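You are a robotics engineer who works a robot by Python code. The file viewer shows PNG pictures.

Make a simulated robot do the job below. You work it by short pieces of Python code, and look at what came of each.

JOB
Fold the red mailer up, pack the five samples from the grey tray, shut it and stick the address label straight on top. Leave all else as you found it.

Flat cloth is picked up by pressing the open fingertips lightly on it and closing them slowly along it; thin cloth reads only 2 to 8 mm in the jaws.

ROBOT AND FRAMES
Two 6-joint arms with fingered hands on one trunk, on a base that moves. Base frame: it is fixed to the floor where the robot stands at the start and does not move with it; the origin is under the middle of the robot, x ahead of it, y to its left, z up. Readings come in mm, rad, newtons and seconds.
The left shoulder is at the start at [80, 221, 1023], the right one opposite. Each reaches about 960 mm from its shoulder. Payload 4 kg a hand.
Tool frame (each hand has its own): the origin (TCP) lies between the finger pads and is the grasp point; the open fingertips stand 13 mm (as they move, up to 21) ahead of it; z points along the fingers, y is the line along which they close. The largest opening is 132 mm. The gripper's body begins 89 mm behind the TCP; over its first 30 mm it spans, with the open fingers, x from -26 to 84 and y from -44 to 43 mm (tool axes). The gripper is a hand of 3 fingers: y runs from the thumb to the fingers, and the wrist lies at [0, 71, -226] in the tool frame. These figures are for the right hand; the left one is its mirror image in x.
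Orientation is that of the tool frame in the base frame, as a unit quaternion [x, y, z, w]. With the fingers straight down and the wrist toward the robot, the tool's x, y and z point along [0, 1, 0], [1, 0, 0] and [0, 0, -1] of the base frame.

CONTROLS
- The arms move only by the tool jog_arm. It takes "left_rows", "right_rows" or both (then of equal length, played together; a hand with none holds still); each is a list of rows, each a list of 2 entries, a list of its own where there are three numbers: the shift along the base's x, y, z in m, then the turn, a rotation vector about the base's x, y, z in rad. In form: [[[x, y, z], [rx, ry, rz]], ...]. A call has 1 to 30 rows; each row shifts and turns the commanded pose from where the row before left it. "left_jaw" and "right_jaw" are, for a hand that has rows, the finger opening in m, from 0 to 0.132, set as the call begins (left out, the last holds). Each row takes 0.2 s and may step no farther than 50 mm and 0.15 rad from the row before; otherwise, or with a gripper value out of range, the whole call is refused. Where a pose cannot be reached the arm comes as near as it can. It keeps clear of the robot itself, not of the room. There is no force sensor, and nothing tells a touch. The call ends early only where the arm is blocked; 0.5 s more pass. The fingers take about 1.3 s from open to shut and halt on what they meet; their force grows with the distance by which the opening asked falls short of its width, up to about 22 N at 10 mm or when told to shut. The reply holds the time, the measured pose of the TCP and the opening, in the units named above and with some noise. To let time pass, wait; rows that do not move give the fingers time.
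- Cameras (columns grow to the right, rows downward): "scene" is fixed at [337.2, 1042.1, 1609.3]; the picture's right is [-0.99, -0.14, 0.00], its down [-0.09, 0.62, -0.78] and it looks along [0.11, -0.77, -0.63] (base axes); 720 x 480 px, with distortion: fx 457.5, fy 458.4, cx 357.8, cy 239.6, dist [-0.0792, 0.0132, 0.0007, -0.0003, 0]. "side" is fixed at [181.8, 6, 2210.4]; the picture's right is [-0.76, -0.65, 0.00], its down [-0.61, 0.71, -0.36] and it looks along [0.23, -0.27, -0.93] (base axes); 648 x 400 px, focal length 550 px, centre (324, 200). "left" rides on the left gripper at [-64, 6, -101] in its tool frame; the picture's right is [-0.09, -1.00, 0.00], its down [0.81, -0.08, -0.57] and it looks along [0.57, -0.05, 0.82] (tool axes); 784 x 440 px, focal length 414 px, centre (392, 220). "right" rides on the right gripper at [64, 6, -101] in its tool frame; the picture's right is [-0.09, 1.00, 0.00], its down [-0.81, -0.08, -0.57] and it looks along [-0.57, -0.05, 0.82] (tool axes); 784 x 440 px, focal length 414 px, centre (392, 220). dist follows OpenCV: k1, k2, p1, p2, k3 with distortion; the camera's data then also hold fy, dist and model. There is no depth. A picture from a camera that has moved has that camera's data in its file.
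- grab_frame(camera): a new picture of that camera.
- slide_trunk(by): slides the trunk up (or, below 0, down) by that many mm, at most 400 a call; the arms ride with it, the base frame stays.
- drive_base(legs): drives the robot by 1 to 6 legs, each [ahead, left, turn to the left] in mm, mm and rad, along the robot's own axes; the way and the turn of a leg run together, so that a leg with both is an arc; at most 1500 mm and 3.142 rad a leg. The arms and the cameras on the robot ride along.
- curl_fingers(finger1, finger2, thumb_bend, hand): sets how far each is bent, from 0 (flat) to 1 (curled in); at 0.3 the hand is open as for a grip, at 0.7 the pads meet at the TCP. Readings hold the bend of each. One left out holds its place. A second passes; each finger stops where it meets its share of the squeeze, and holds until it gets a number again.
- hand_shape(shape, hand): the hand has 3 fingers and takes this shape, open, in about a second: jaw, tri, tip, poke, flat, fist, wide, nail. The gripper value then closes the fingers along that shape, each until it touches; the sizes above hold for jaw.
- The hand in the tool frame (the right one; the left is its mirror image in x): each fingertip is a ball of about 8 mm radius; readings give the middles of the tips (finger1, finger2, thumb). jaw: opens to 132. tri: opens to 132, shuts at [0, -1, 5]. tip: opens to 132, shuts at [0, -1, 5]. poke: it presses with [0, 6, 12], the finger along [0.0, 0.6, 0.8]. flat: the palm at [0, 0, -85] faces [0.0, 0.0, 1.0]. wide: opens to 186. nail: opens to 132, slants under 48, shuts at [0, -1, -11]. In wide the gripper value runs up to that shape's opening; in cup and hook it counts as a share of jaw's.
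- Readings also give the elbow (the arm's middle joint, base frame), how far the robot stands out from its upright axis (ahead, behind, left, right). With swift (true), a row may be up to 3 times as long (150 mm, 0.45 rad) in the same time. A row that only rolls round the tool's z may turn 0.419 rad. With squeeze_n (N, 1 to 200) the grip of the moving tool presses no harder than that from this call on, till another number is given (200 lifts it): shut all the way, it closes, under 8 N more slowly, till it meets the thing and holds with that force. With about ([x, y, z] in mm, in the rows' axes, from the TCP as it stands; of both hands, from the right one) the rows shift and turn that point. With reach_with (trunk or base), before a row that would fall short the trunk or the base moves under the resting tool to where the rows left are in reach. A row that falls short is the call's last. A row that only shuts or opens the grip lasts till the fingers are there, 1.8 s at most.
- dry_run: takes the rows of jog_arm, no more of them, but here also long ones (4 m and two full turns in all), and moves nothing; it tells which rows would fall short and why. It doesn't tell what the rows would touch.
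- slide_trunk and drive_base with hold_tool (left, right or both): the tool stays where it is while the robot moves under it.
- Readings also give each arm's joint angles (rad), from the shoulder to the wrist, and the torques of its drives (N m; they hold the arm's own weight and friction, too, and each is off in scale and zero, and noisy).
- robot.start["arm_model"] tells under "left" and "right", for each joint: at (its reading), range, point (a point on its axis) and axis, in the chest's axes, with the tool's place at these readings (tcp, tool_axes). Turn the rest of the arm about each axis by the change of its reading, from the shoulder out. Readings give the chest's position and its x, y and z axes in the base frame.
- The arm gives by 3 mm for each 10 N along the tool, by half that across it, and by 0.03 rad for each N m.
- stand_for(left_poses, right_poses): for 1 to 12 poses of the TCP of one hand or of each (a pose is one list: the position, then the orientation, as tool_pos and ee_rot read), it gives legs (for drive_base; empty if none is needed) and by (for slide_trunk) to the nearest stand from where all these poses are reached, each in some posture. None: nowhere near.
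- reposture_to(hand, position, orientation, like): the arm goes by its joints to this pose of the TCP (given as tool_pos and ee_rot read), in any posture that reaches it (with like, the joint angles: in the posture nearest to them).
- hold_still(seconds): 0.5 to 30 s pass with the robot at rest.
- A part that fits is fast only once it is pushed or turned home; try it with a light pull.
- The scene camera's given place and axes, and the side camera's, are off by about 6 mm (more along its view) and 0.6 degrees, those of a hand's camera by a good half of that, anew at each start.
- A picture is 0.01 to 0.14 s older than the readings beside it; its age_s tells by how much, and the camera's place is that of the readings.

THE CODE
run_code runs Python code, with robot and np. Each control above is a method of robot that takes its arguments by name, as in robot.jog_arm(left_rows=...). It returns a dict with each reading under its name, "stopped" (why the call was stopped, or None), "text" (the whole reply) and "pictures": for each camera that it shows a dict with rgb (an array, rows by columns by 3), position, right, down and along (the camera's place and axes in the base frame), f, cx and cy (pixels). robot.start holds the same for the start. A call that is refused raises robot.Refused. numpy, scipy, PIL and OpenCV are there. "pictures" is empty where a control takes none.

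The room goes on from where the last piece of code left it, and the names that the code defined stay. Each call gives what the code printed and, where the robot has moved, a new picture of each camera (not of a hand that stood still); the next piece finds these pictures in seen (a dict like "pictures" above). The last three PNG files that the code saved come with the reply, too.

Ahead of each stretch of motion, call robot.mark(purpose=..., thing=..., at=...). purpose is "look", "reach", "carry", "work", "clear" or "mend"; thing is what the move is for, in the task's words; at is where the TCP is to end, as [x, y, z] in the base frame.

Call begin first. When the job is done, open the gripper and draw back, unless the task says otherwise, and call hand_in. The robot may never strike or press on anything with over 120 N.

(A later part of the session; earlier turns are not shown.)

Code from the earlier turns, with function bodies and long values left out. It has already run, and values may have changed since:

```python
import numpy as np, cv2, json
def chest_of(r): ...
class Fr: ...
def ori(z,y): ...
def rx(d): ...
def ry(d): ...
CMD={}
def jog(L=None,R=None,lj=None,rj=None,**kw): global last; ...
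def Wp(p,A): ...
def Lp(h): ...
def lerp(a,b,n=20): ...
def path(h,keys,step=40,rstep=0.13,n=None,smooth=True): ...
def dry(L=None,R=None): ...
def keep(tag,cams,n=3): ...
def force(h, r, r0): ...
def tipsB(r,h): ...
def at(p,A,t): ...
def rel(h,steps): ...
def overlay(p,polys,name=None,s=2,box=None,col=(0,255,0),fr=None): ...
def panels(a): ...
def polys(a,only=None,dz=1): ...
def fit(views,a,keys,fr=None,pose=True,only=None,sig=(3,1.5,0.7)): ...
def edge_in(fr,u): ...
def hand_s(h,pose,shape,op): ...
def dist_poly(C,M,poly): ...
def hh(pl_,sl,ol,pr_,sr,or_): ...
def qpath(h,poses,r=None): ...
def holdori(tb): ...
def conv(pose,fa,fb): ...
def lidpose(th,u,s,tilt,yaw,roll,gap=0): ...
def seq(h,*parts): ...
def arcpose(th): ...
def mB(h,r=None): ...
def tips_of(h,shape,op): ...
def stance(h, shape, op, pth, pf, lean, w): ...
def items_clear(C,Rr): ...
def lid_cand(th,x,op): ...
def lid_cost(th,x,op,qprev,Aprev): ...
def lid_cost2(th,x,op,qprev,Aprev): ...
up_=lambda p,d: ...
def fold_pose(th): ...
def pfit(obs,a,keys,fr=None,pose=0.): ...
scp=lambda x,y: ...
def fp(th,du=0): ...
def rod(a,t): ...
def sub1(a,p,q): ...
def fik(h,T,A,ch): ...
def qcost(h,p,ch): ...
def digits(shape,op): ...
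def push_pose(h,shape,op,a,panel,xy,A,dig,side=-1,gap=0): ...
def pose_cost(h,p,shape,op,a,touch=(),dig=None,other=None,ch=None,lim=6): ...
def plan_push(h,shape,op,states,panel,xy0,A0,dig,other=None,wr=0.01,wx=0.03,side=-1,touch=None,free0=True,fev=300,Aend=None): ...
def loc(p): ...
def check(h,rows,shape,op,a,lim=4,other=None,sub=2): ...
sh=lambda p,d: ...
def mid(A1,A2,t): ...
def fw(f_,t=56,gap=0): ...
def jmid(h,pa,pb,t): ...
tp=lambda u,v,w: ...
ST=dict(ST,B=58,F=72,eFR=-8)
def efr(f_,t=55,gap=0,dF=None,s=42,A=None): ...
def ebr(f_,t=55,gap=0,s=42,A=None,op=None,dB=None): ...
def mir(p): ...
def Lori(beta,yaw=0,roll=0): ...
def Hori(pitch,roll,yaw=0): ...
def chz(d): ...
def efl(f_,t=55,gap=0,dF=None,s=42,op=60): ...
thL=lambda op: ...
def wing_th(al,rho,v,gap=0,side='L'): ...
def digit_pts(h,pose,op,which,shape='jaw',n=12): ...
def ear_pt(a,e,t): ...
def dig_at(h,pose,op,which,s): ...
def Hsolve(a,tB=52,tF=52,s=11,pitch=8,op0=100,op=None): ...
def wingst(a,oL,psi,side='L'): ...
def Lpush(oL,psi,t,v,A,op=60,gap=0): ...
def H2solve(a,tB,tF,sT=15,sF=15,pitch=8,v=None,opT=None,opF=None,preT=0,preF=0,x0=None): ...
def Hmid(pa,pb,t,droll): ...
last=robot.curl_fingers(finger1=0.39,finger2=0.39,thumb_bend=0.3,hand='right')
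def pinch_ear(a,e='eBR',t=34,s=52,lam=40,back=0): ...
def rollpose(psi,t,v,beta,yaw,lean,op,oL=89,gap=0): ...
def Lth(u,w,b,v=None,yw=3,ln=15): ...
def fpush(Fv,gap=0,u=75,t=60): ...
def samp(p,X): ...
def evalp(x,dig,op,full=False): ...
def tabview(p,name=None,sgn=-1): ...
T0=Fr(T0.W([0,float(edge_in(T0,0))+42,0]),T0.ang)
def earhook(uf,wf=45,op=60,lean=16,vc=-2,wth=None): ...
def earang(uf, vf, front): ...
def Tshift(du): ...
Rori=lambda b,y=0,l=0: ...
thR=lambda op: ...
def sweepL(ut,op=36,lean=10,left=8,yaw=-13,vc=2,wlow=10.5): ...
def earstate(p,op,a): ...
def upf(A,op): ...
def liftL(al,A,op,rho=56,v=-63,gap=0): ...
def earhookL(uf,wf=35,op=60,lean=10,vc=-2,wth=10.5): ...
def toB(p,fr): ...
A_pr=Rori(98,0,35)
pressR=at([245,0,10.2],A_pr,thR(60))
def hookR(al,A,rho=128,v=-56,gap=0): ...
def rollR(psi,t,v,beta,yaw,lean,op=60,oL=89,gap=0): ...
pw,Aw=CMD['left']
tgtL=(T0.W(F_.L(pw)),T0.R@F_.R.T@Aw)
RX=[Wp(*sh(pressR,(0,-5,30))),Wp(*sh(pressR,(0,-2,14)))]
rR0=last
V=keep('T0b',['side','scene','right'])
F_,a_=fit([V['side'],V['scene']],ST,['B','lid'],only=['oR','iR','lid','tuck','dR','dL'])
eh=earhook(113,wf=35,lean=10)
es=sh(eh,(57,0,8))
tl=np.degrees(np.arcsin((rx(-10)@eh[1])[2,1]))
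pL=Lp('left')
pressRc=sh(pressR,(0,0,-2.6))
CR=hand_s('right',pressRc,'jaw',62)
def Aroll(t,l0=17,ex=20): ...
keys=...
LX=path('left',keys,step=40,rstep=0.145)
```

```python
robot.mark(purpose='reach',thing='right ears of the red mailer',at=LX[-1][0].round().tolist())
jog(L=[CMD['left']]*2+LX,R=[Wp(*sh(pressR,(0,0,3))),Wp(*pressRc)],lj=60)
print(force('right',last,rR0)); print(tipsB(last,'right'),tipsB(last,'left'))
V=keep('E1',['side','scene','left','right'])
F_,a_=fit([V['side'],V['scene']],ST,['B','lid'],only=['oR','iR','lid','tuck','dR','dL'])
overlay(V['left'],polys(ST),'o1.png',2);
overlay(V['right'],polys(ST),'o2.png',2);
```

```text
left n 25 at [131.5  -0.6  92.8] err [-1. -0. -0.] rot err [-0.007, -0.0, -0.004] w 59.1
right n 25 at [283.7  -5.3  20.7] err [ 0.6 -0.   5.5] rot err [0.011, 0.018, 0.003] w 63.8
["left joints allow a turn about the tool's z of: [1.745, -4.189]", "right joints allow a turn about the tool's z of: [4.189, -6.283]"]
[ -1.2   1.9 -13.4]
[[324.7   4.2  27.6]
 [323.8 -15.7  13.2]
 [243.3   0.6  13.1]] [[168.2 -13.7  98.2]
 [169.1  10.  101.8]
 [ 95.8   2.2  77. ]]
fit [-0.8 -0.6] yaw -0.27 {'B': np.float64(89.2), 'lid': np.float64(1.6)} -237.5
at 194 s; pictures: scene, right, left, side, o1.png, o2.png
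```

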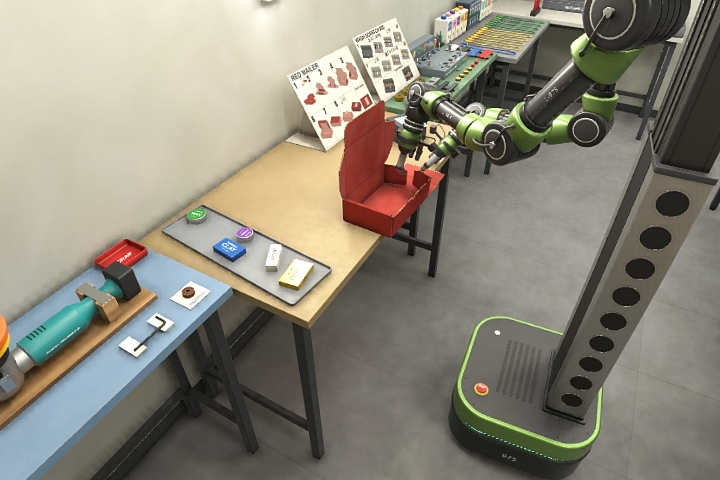

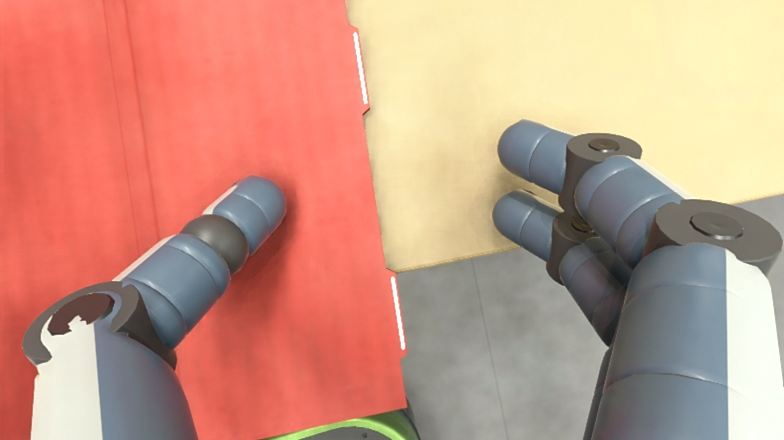

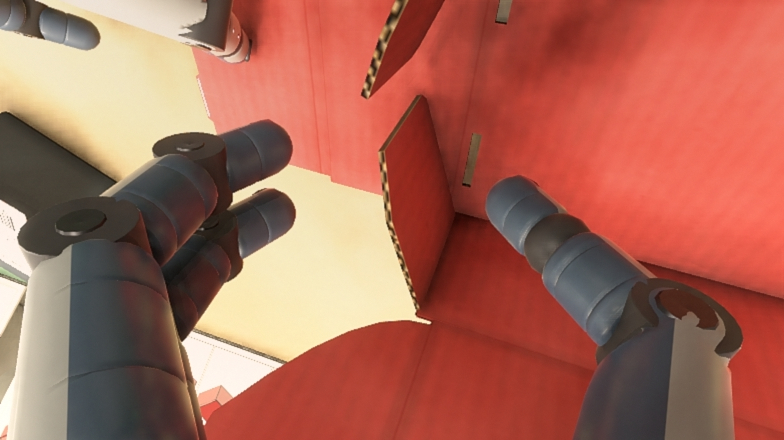

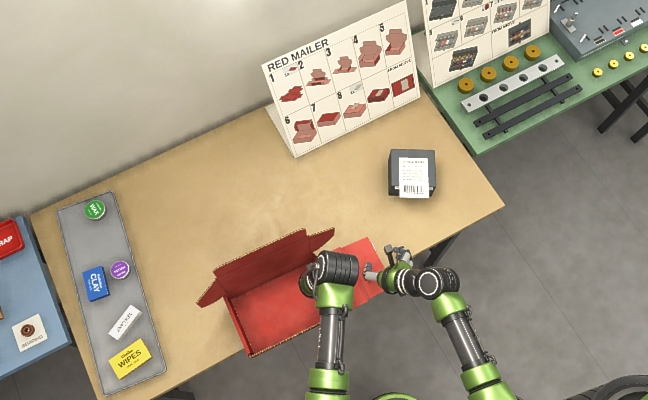

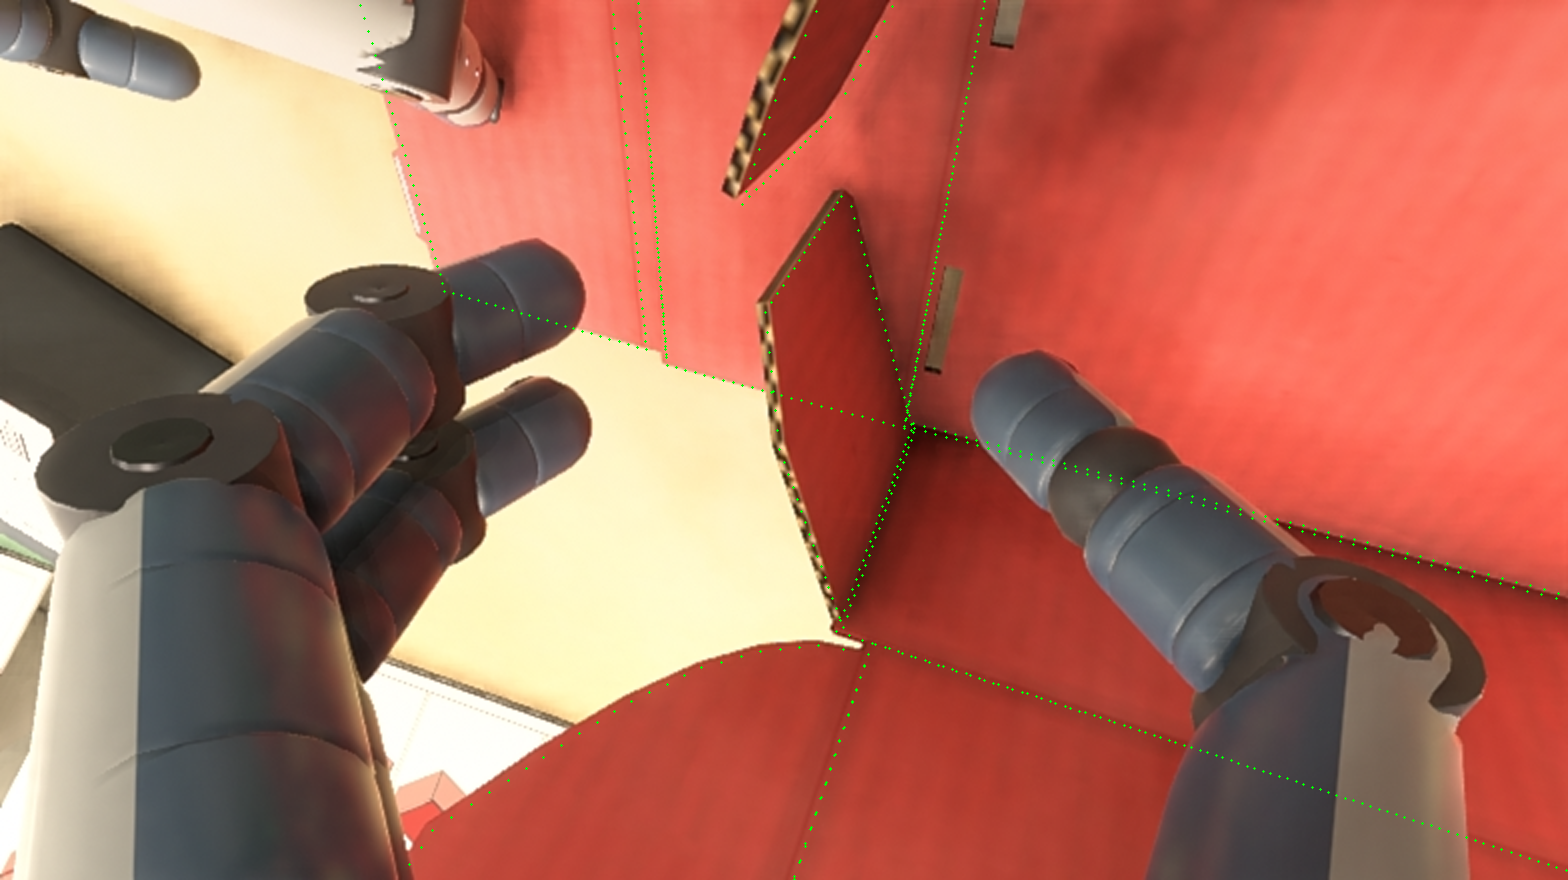

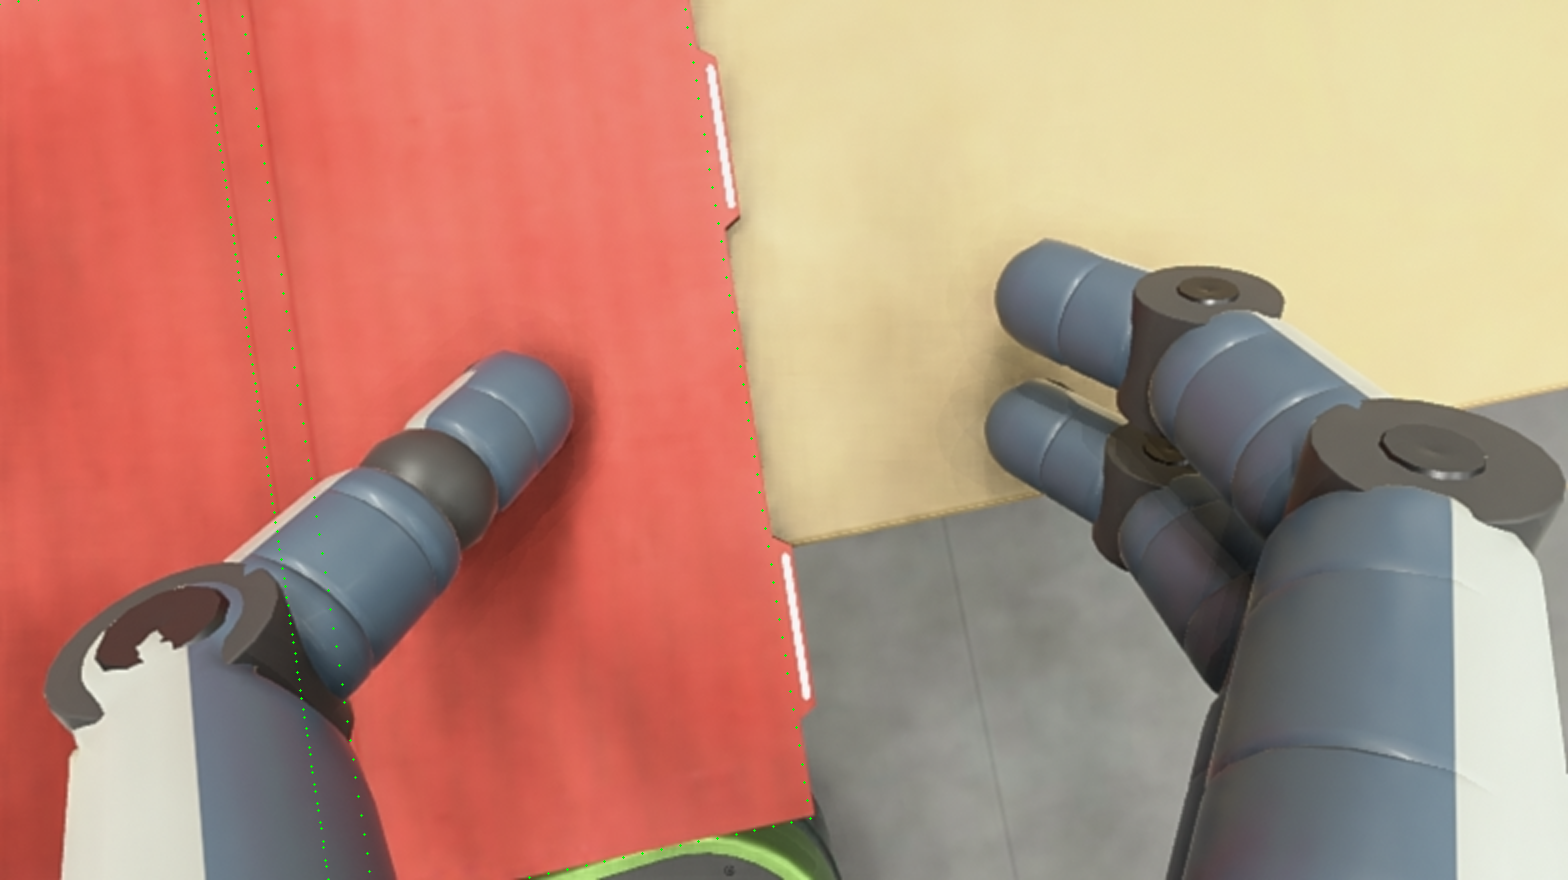

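```python
_,aE=pfit([(V['left'],'eFR',(57,74.5),(366,96)),(V['left'],'eBR',(-57,74.5),(382,151)),(V['left'],'eBR',(-7,74.5),(420,95))],ST,['eFR','eBR','B'])
rL0=last
robot.mark(purpose='work',thing='right ears of the red mailer',at=Wp(*eh)[0].round().tolist())
LX=path('left',[sh(es,(0,0,25)),sh(es,(-4,0,3)),sh(es,(-22,0,0)),sh(eh,(8,0,7)),sh(eh,(0,0,4))],step=16)+[Wp(*sh(eh,(0,0,-3)))]
print([loc(p)[0].round() for p in LX])
jog(L=LX)
print(force('left',last,rL0),force('right',last,rR0)); print(tipsB(last,'left'))
V=keep('E2',['side','scene','left','right'])
overlay(V['left'],polys(dict(ST,eFR=106,eBR=105)),'o1.png',2);
```

```text
pfit [-0. -0. -0.] {'eFR': 66.0, 'eBR': 69.2, 'B': 91.3} [-0.3  0.5  0.  -0.1  0.   0.4]
[array([132.,  -1.,  77.]), array([132.,  -1.,  61.]), array([131.,  -1.,  46.]), array([122.,  -1.,  36.]), array([106.,  -1.,  35.]), array([90., -1., 34.]), array([75., -1., 31.]), array([75., -1., 24.])]
left n 8 at [73.7 -0.7 28.1] err [-1.7 -0.1  4.3] rot err [-0.003, 0.005, 0.002] w 57.6
["left joints allow a turn about the tool's z of: [1.745, -4.363]"]
[ -0.4   1.9 -10.2] [ -0.8   0.9 -13.6]
[[110.6 -13.6  33.3]
 [111.   10.1  37.3]
 [ 40.6   1.6  13.4]]
at 196 s; pictures: scene, left, side, o1.png
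```

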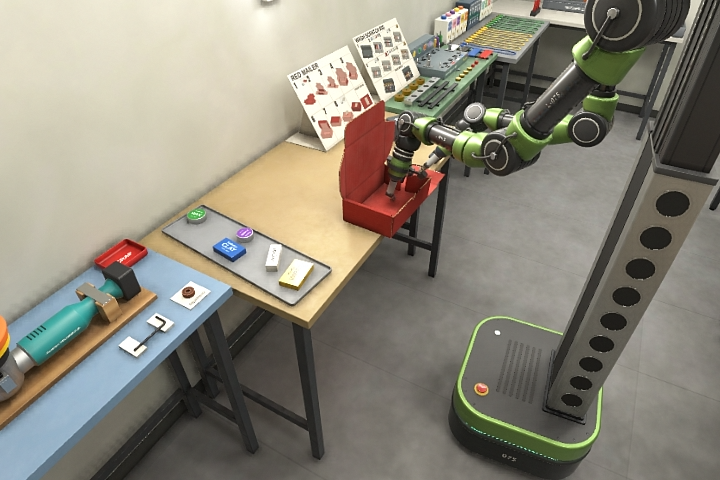

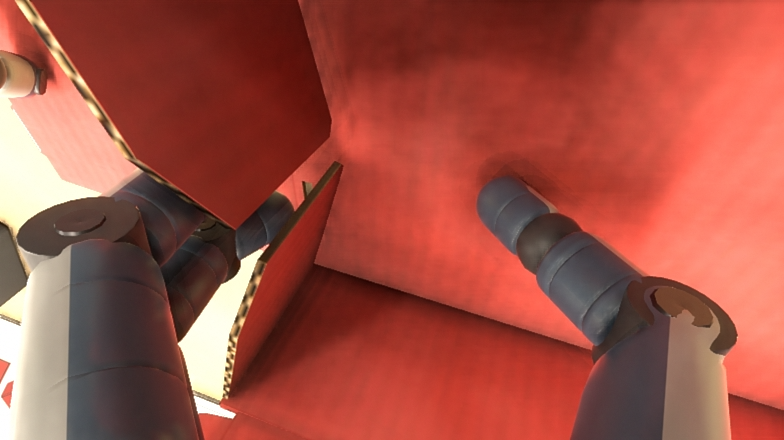

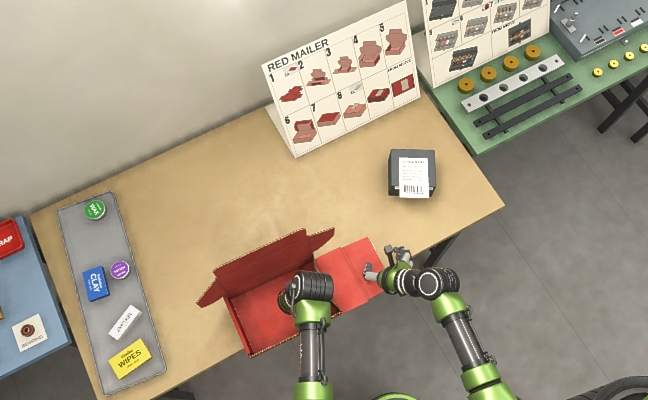

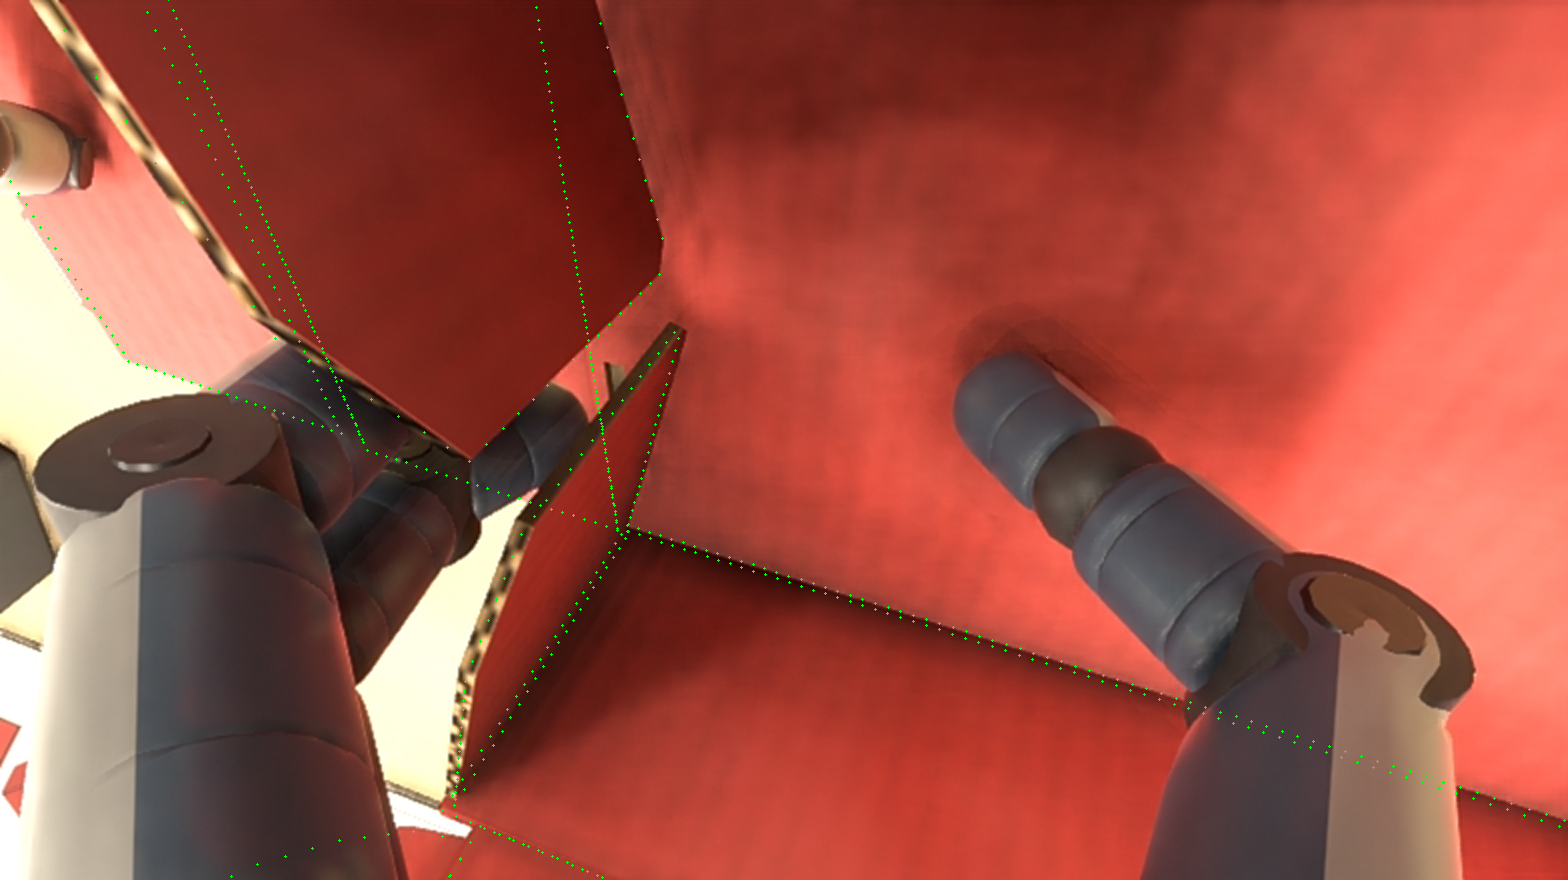

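```python
ST.update(eFR=106,eBR=105)
A_hk=ori([-.1,.94,-.32],[.94,0,-.3]); A_up=ori([-.38,.78,-.5],[.87,.12,-.48])
def eff(p,op=60):
    # wing angle at which the wing rests on this hand
    C,Rr,N=hand_s('right',p,'jaw',op)
    for al in np.arange(100,-3,-0.5):
        Pn=panels(dict(ST,oR=al))
        if min((dist_poly(C,*Pn[k])[0]-Rr).min() for k in ('oR','iR'))<1.1: return al
    return None
tR=lambda p,A:at(p,A,thR(60))
CLh=hand_s('left',mB('left'),'jaw',58)
k_in=[tR([247,-12,26],A_pr),tR([252,-62,30],mid(A_pr,A_hk,.4)),tR([254,-102,12],mid(A_pr,A_hk,.75)),tR([254,-100,-22],A_hk),tR([253,-60,-26],A_hk)]
RIN=path('right',k_in,step=26)
check('right',RIN,'jaw',60,ST,lim=14,other=CLh)
als=[-2,4,10,18,28,38,48,58,68,76,82,86]
ARC=[hookR(al,mid(A_hk,A_up,np.clip((al-20)/66,0,1)),v=-57) for al in als]
print([eff(p) for p in ARC]); print([hh(mB('left'),'jaw',58,p,'jaw',60)[0] for p in ARC])
dry(R=RIN+[Wp(*p) for p in ARC])
```

```text
0 [285. -18.  34.] [ 14 -10  96  42 -62  60]    {'thd/iR+': 11, 'thT/iR+': 7, 'f2T/table': 10, 'thd/table': 13, 'thT/table': 9}
1 [288. -38.  33.] [ 18 -15  97  51 -59  49]    {}
2 [290. -60.  31.] [ 23 -19  96  62 -59  36]    {}
3 [291. -82.  26.] [ 29 -22  93  73 -61  22]    {}
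4 [ 292. -102.   15.] [ 35 -23  87  81 -67   8]    {}
5 [ 292. -107.   -4.] [ 39 -20  77  89 -72  -4]    {}
6 [ 292. -105.  -28.] [ 41 -14  62  95 -77 -16]    {}
7 [291. -88. -36.] [ 38 -10  54  99 -77 -20]    {}
8 [291. -64. -37.] [ 35  -7  51 102 -75 -21]    {'thd/iR-': 9, 'thm/iR-': 8}
[np.float64(3.0), np.float64(9.5), np.float64(15.5), np.float64(24.0), np.float64(34.0), np.float64(43.5), np.float64(53.0), np.float64(62.0), np.float64(71.0), np.float64(78.0), np.float64(83.0), np.float64(86.5)]
[137, 134, 131, 126, 117, 108, 97, 84, 70, 59, 50, 45]
dry: every row is in reach
at 196 s; pictures: scene, side
```

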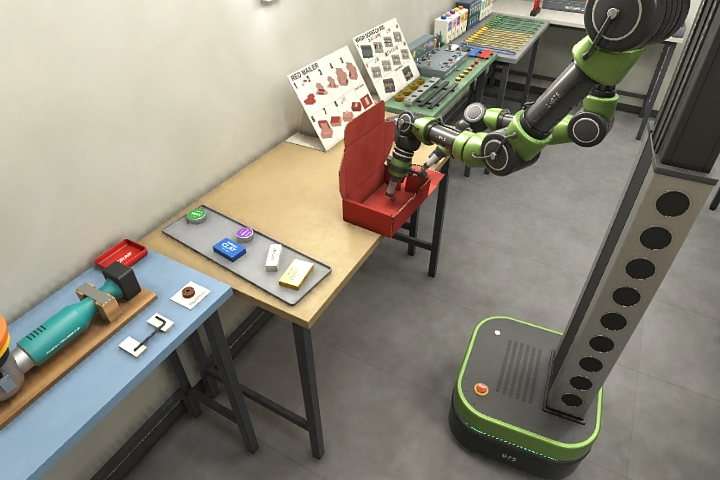

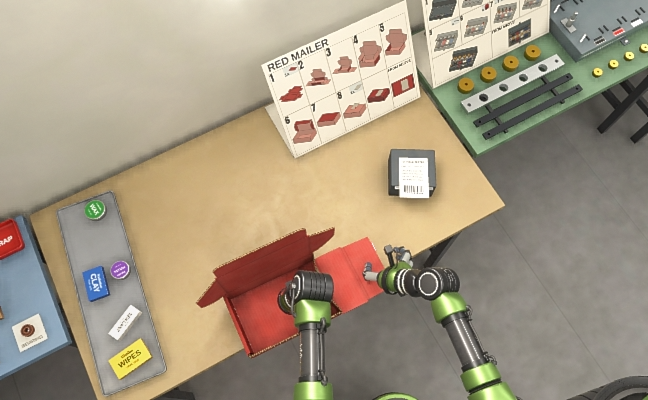

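```python
robot.mark(purpose='work',thing='right side wall of the red mailer',at=Wp(*ARC[-1])[0].round().tolist())
jog(L=rel('left',[(0,0,-1.2)]),R=RIN+[Wp(*p) for p in ARC[:5]])
print(force('left',last,rL0),force('right',last,rR0)); print(tipsB(last,'right'))
V=keep('E3',['side','scene','left','right'])
a=dict(ST,oR=34)
overlay(V['side'],polys(a),'o1.png',4,(190,180,420,380));
overlay(V['right'],polys(a),'o2.png',2);
```

```text
left n 14 at [72.2  1.2 26.7] err [-3.3  1.7  4.1] rot err [0.0, 0.012, 0.001] w 53.3
right n 14 at [278.9 -62.4  41.3] err [ 0.6 -2.4 -0.6] rot err [0.007, 0.002, 0.003] w 63.3
["left joints allow a turn about the tool's z of: [1.745, -4.363]", "right joints allow a turn about the tool's z of: [1.222, -4.538]"]
[  4.7  -1.2 -11.4] [  1.3 -10.    6. ]
[[320.2 -52.4  37.1]
 [312.2 -61.4  15.6]
 [239.2 -58.9  53.2]]
at 200 s; pictures: scene, right, left, side, o1.png, o2.png
```

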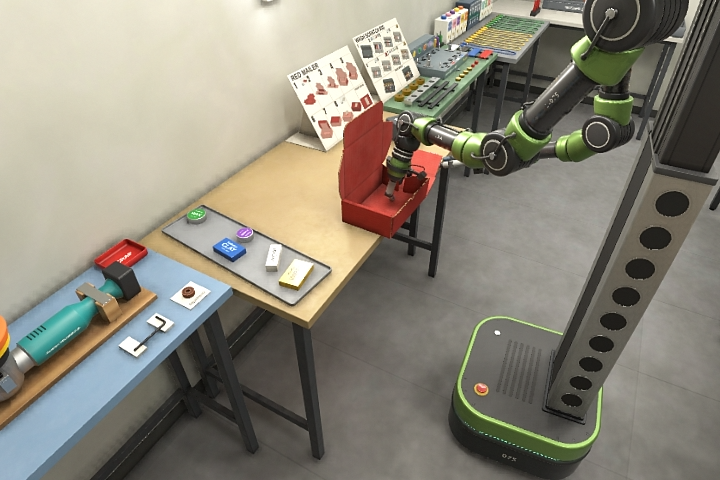

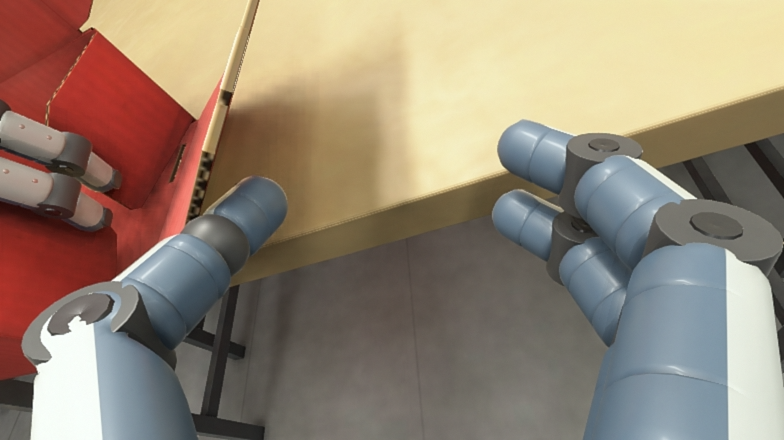

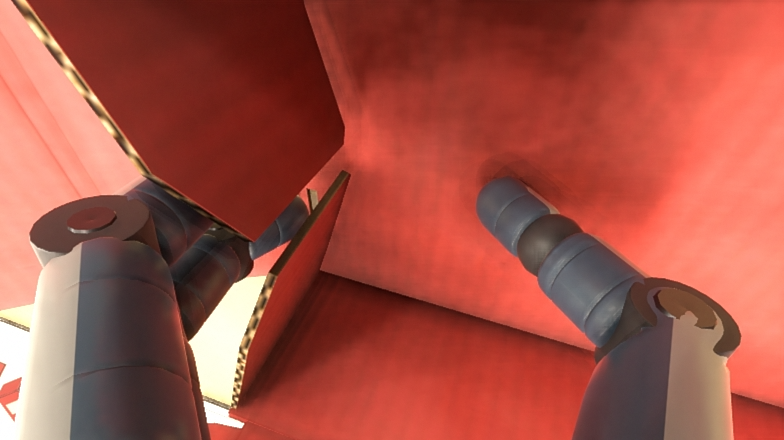

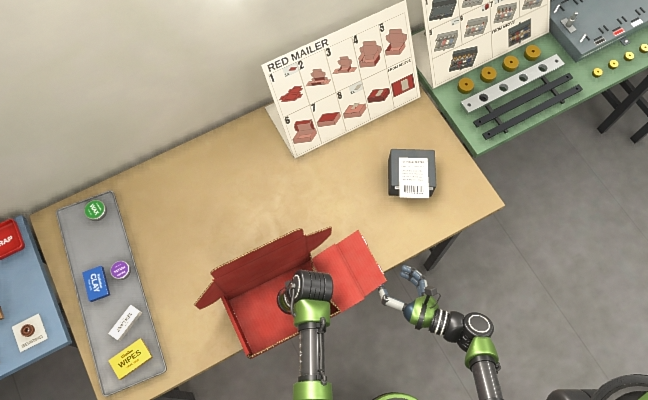

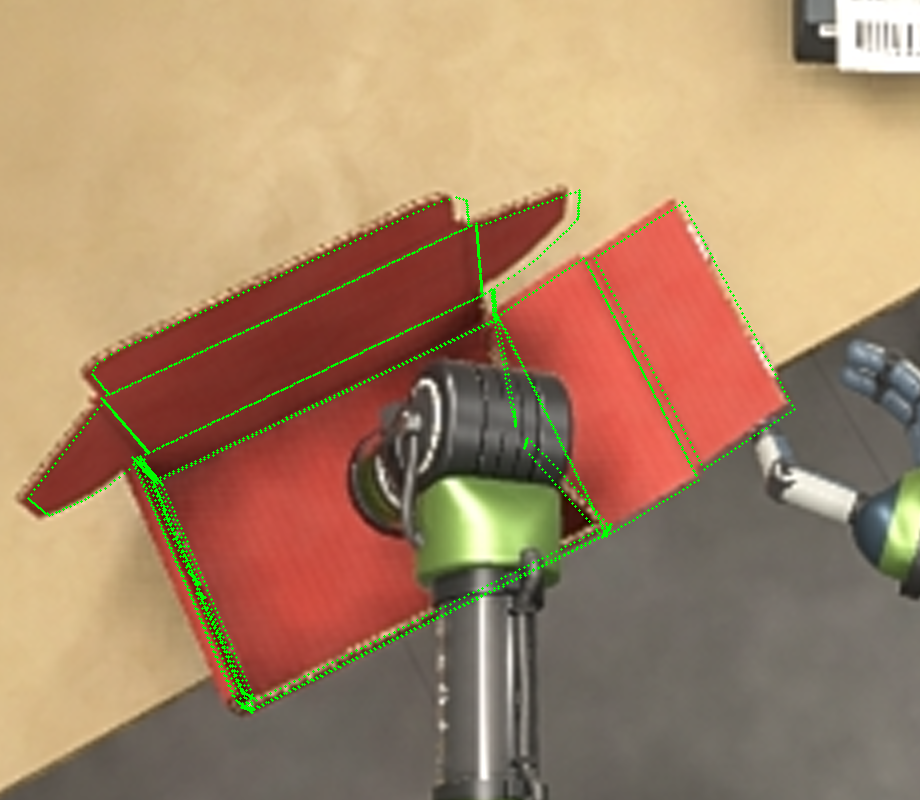

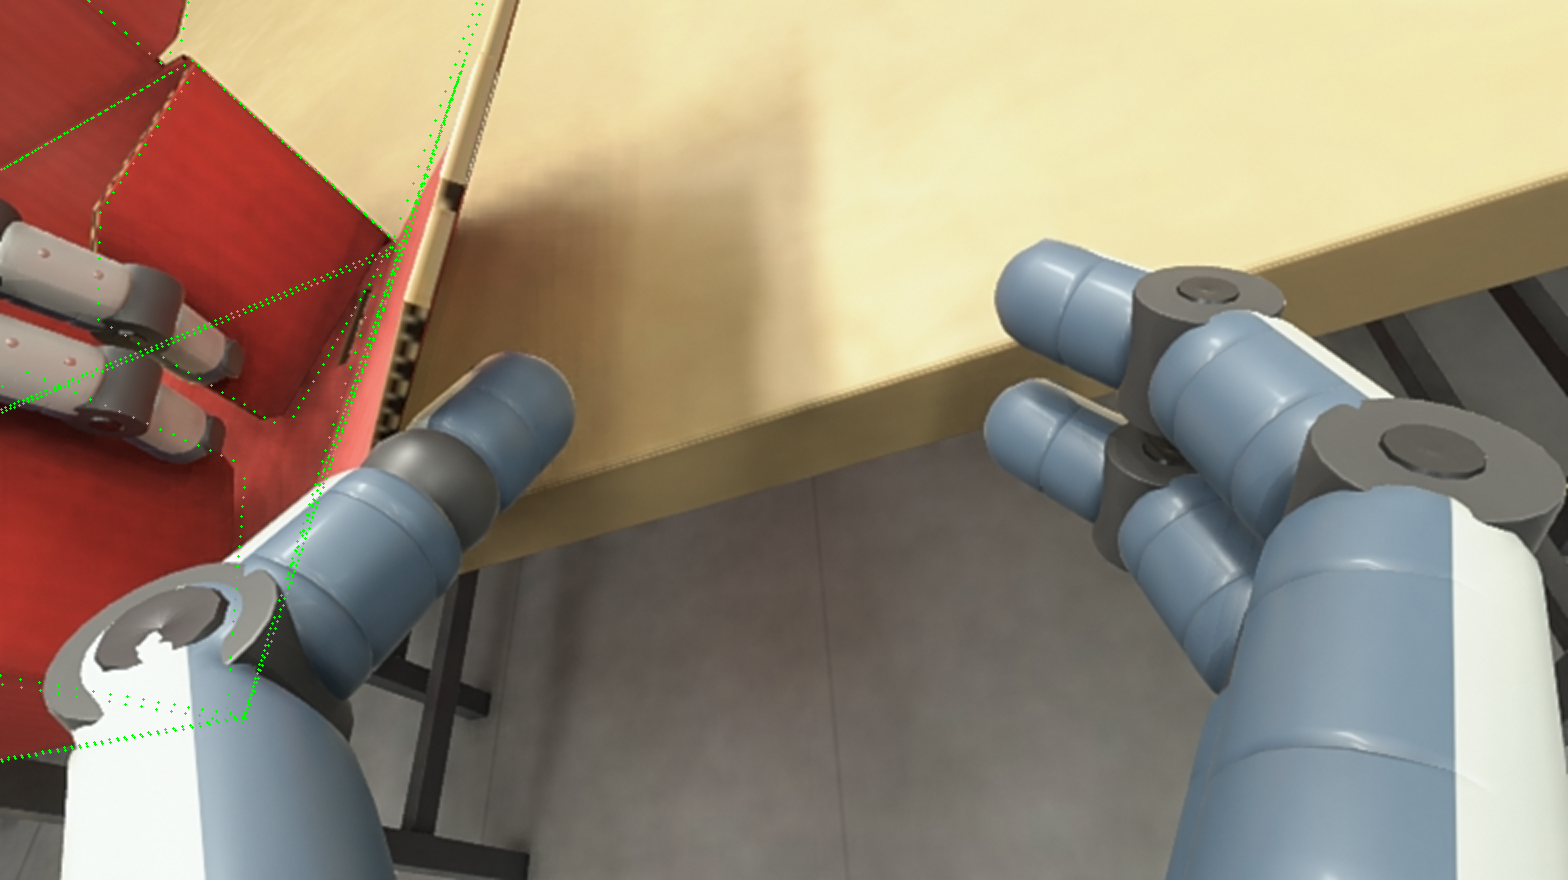

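```python
F_,a_=fit([V['side'],V['scene']],dict(ST,oR=33),['B','lid','oR'],only=['oR','iR','lid','tuck','dR','dL'])
print(last['left_fingertips'],last['left_bend'],tipsB(last,'left'))
overlay(V['side'],polys(a_),'o1.png',4,(190,180,420,380),fr=F_);
overlay(V['left'],polys(a_),'o2.png',2,fr=F_);
overlay(V['right'],polys(a_),'o3.png',2,fr=F_);
```

```text
fit [-5.3  1.1] yaw 0.68 {'B': np.float64(89.0), 'lid': np.float64(2.0), 'oR': np.float64(32.5)} -253.6
[[-12.0, 33.1, 5.3], [11.6, 32.7, 5.3], [0.7, -35.8, 3.2]] [0.55, 0.55, 0.52] [[105.2 -11.7  30.2]
 [104.8  11.6  34.2]
 [ 39.3   4.4  12.4]]
at 200 s; pictures: o1.png, o2.png, o3.png
```

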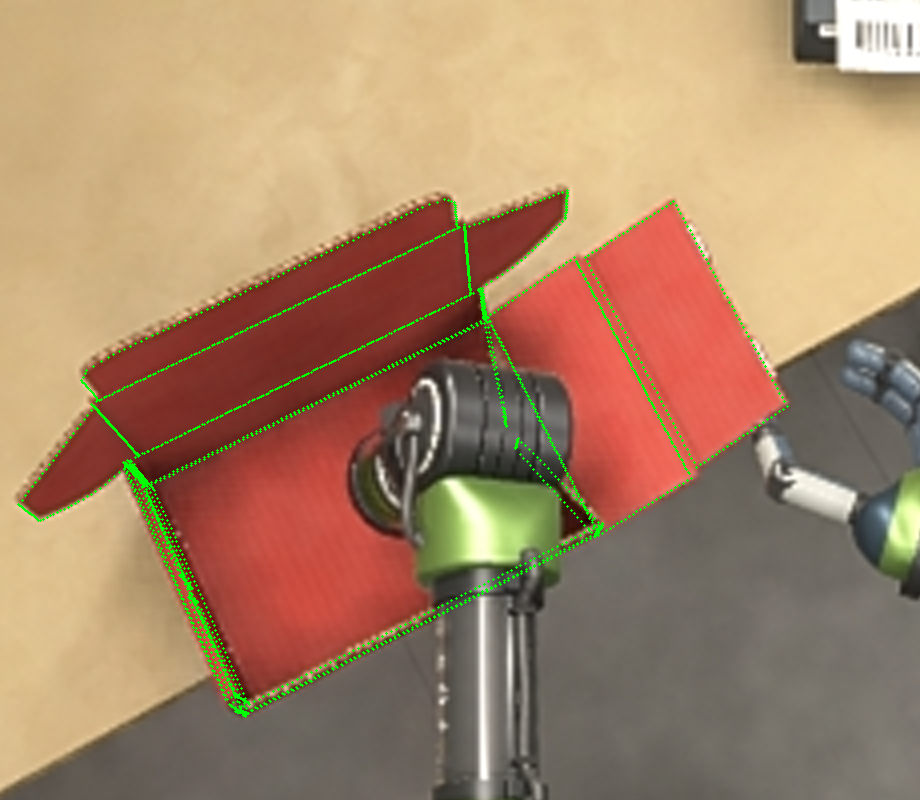

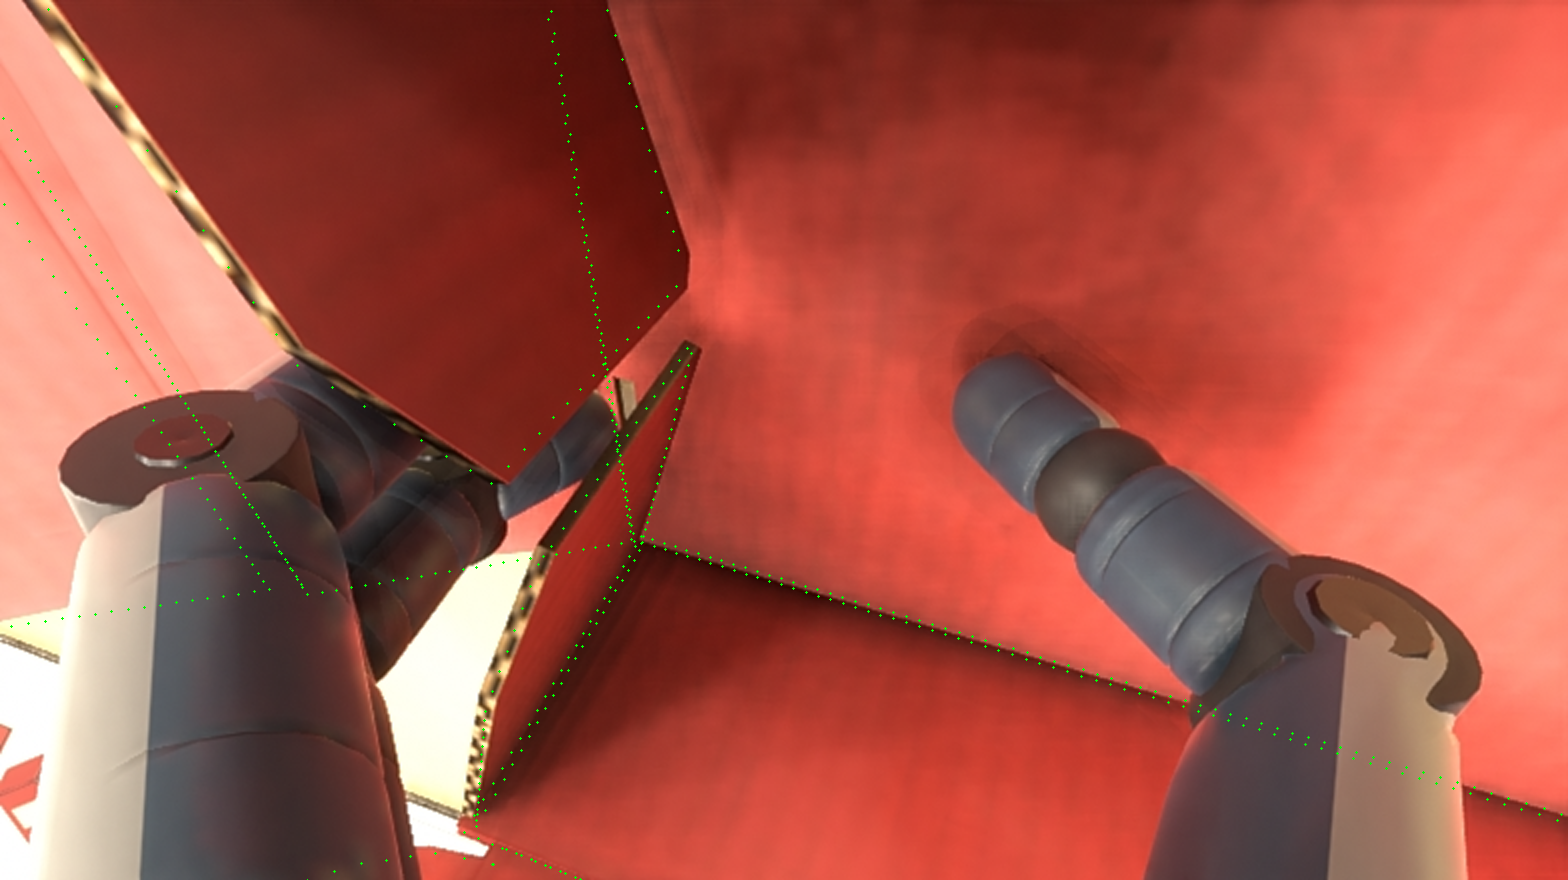

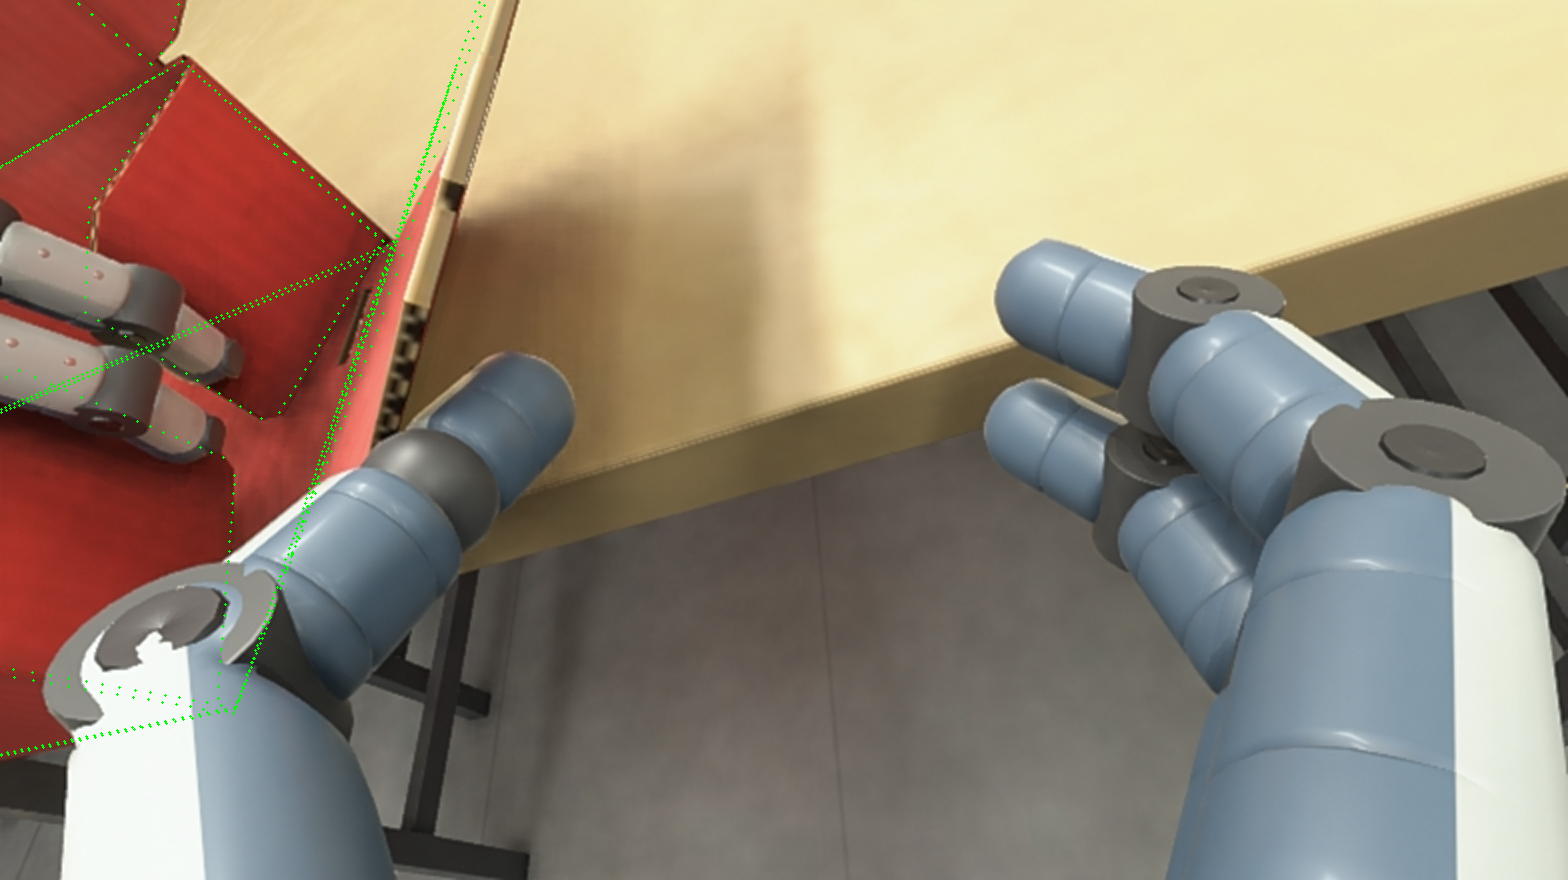

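```python
B=Fr(F_.W([0.7,0,0]),F_.ang); ST.update(oR=32)
print(tipsB(last,'right')[2],Lp('right')[0])
als=[38,48,58,68,76,82,87]
ARC2=[hookR(al,mid(A_hk,A_up,np.clip((al-20)/66,0,1)),rho=129,v=np.interp(al,[28,60],[-60,-53])) for al in als]
jog(R=[Wp(*p) for p in ARC2])
print(force('left',last,rL0)); print(tipsB(last,'right'),tipsB(last,'left'))
V=keep('E4',['side','scene','left','right'])
F_,a_=fit([V['side'],V['scene']],dict(ST,oR=86),['B','lid','oR'],only=['iR','lid','tuck','dR','dL','oL'])
overlay(V['side'],polys(a_),'o1.png',4,(190,180,420,380),fr=F_);
overlay(V['right'],polys(a_),'o3.png',2,fr=F_);
```

```text
[243.2 -62.9  53.2] [282.17 -64.5   41.88]
right n 7 at [175.2 -52.9 113.4] err [ 0.4 -1.4  0.7] rot err [0.002, 0.003, 0.001] w 64.3
["right joints allow a turn about the tool's z of: [1.222, -4.538]"]
[  3.   -1.3 -11.9]
[[212.4 -36.7 100.1]
 [204.  -51.9  82.7]
 [137.6 -54.2 131. ]] [[108.8 -14.5  31.4]
 [109.7   8.7  35.1]
 [ 44.9   1.3  14.8]]
fit [0.9 0.4] yaw 0.66 {'B': np.float64(89.6), 'lid': np.float64(1.5), 'oR': np.float64(92.8)} -186.7
at 202 s; pictures: scene, right, side, o1.png, o3.png
```

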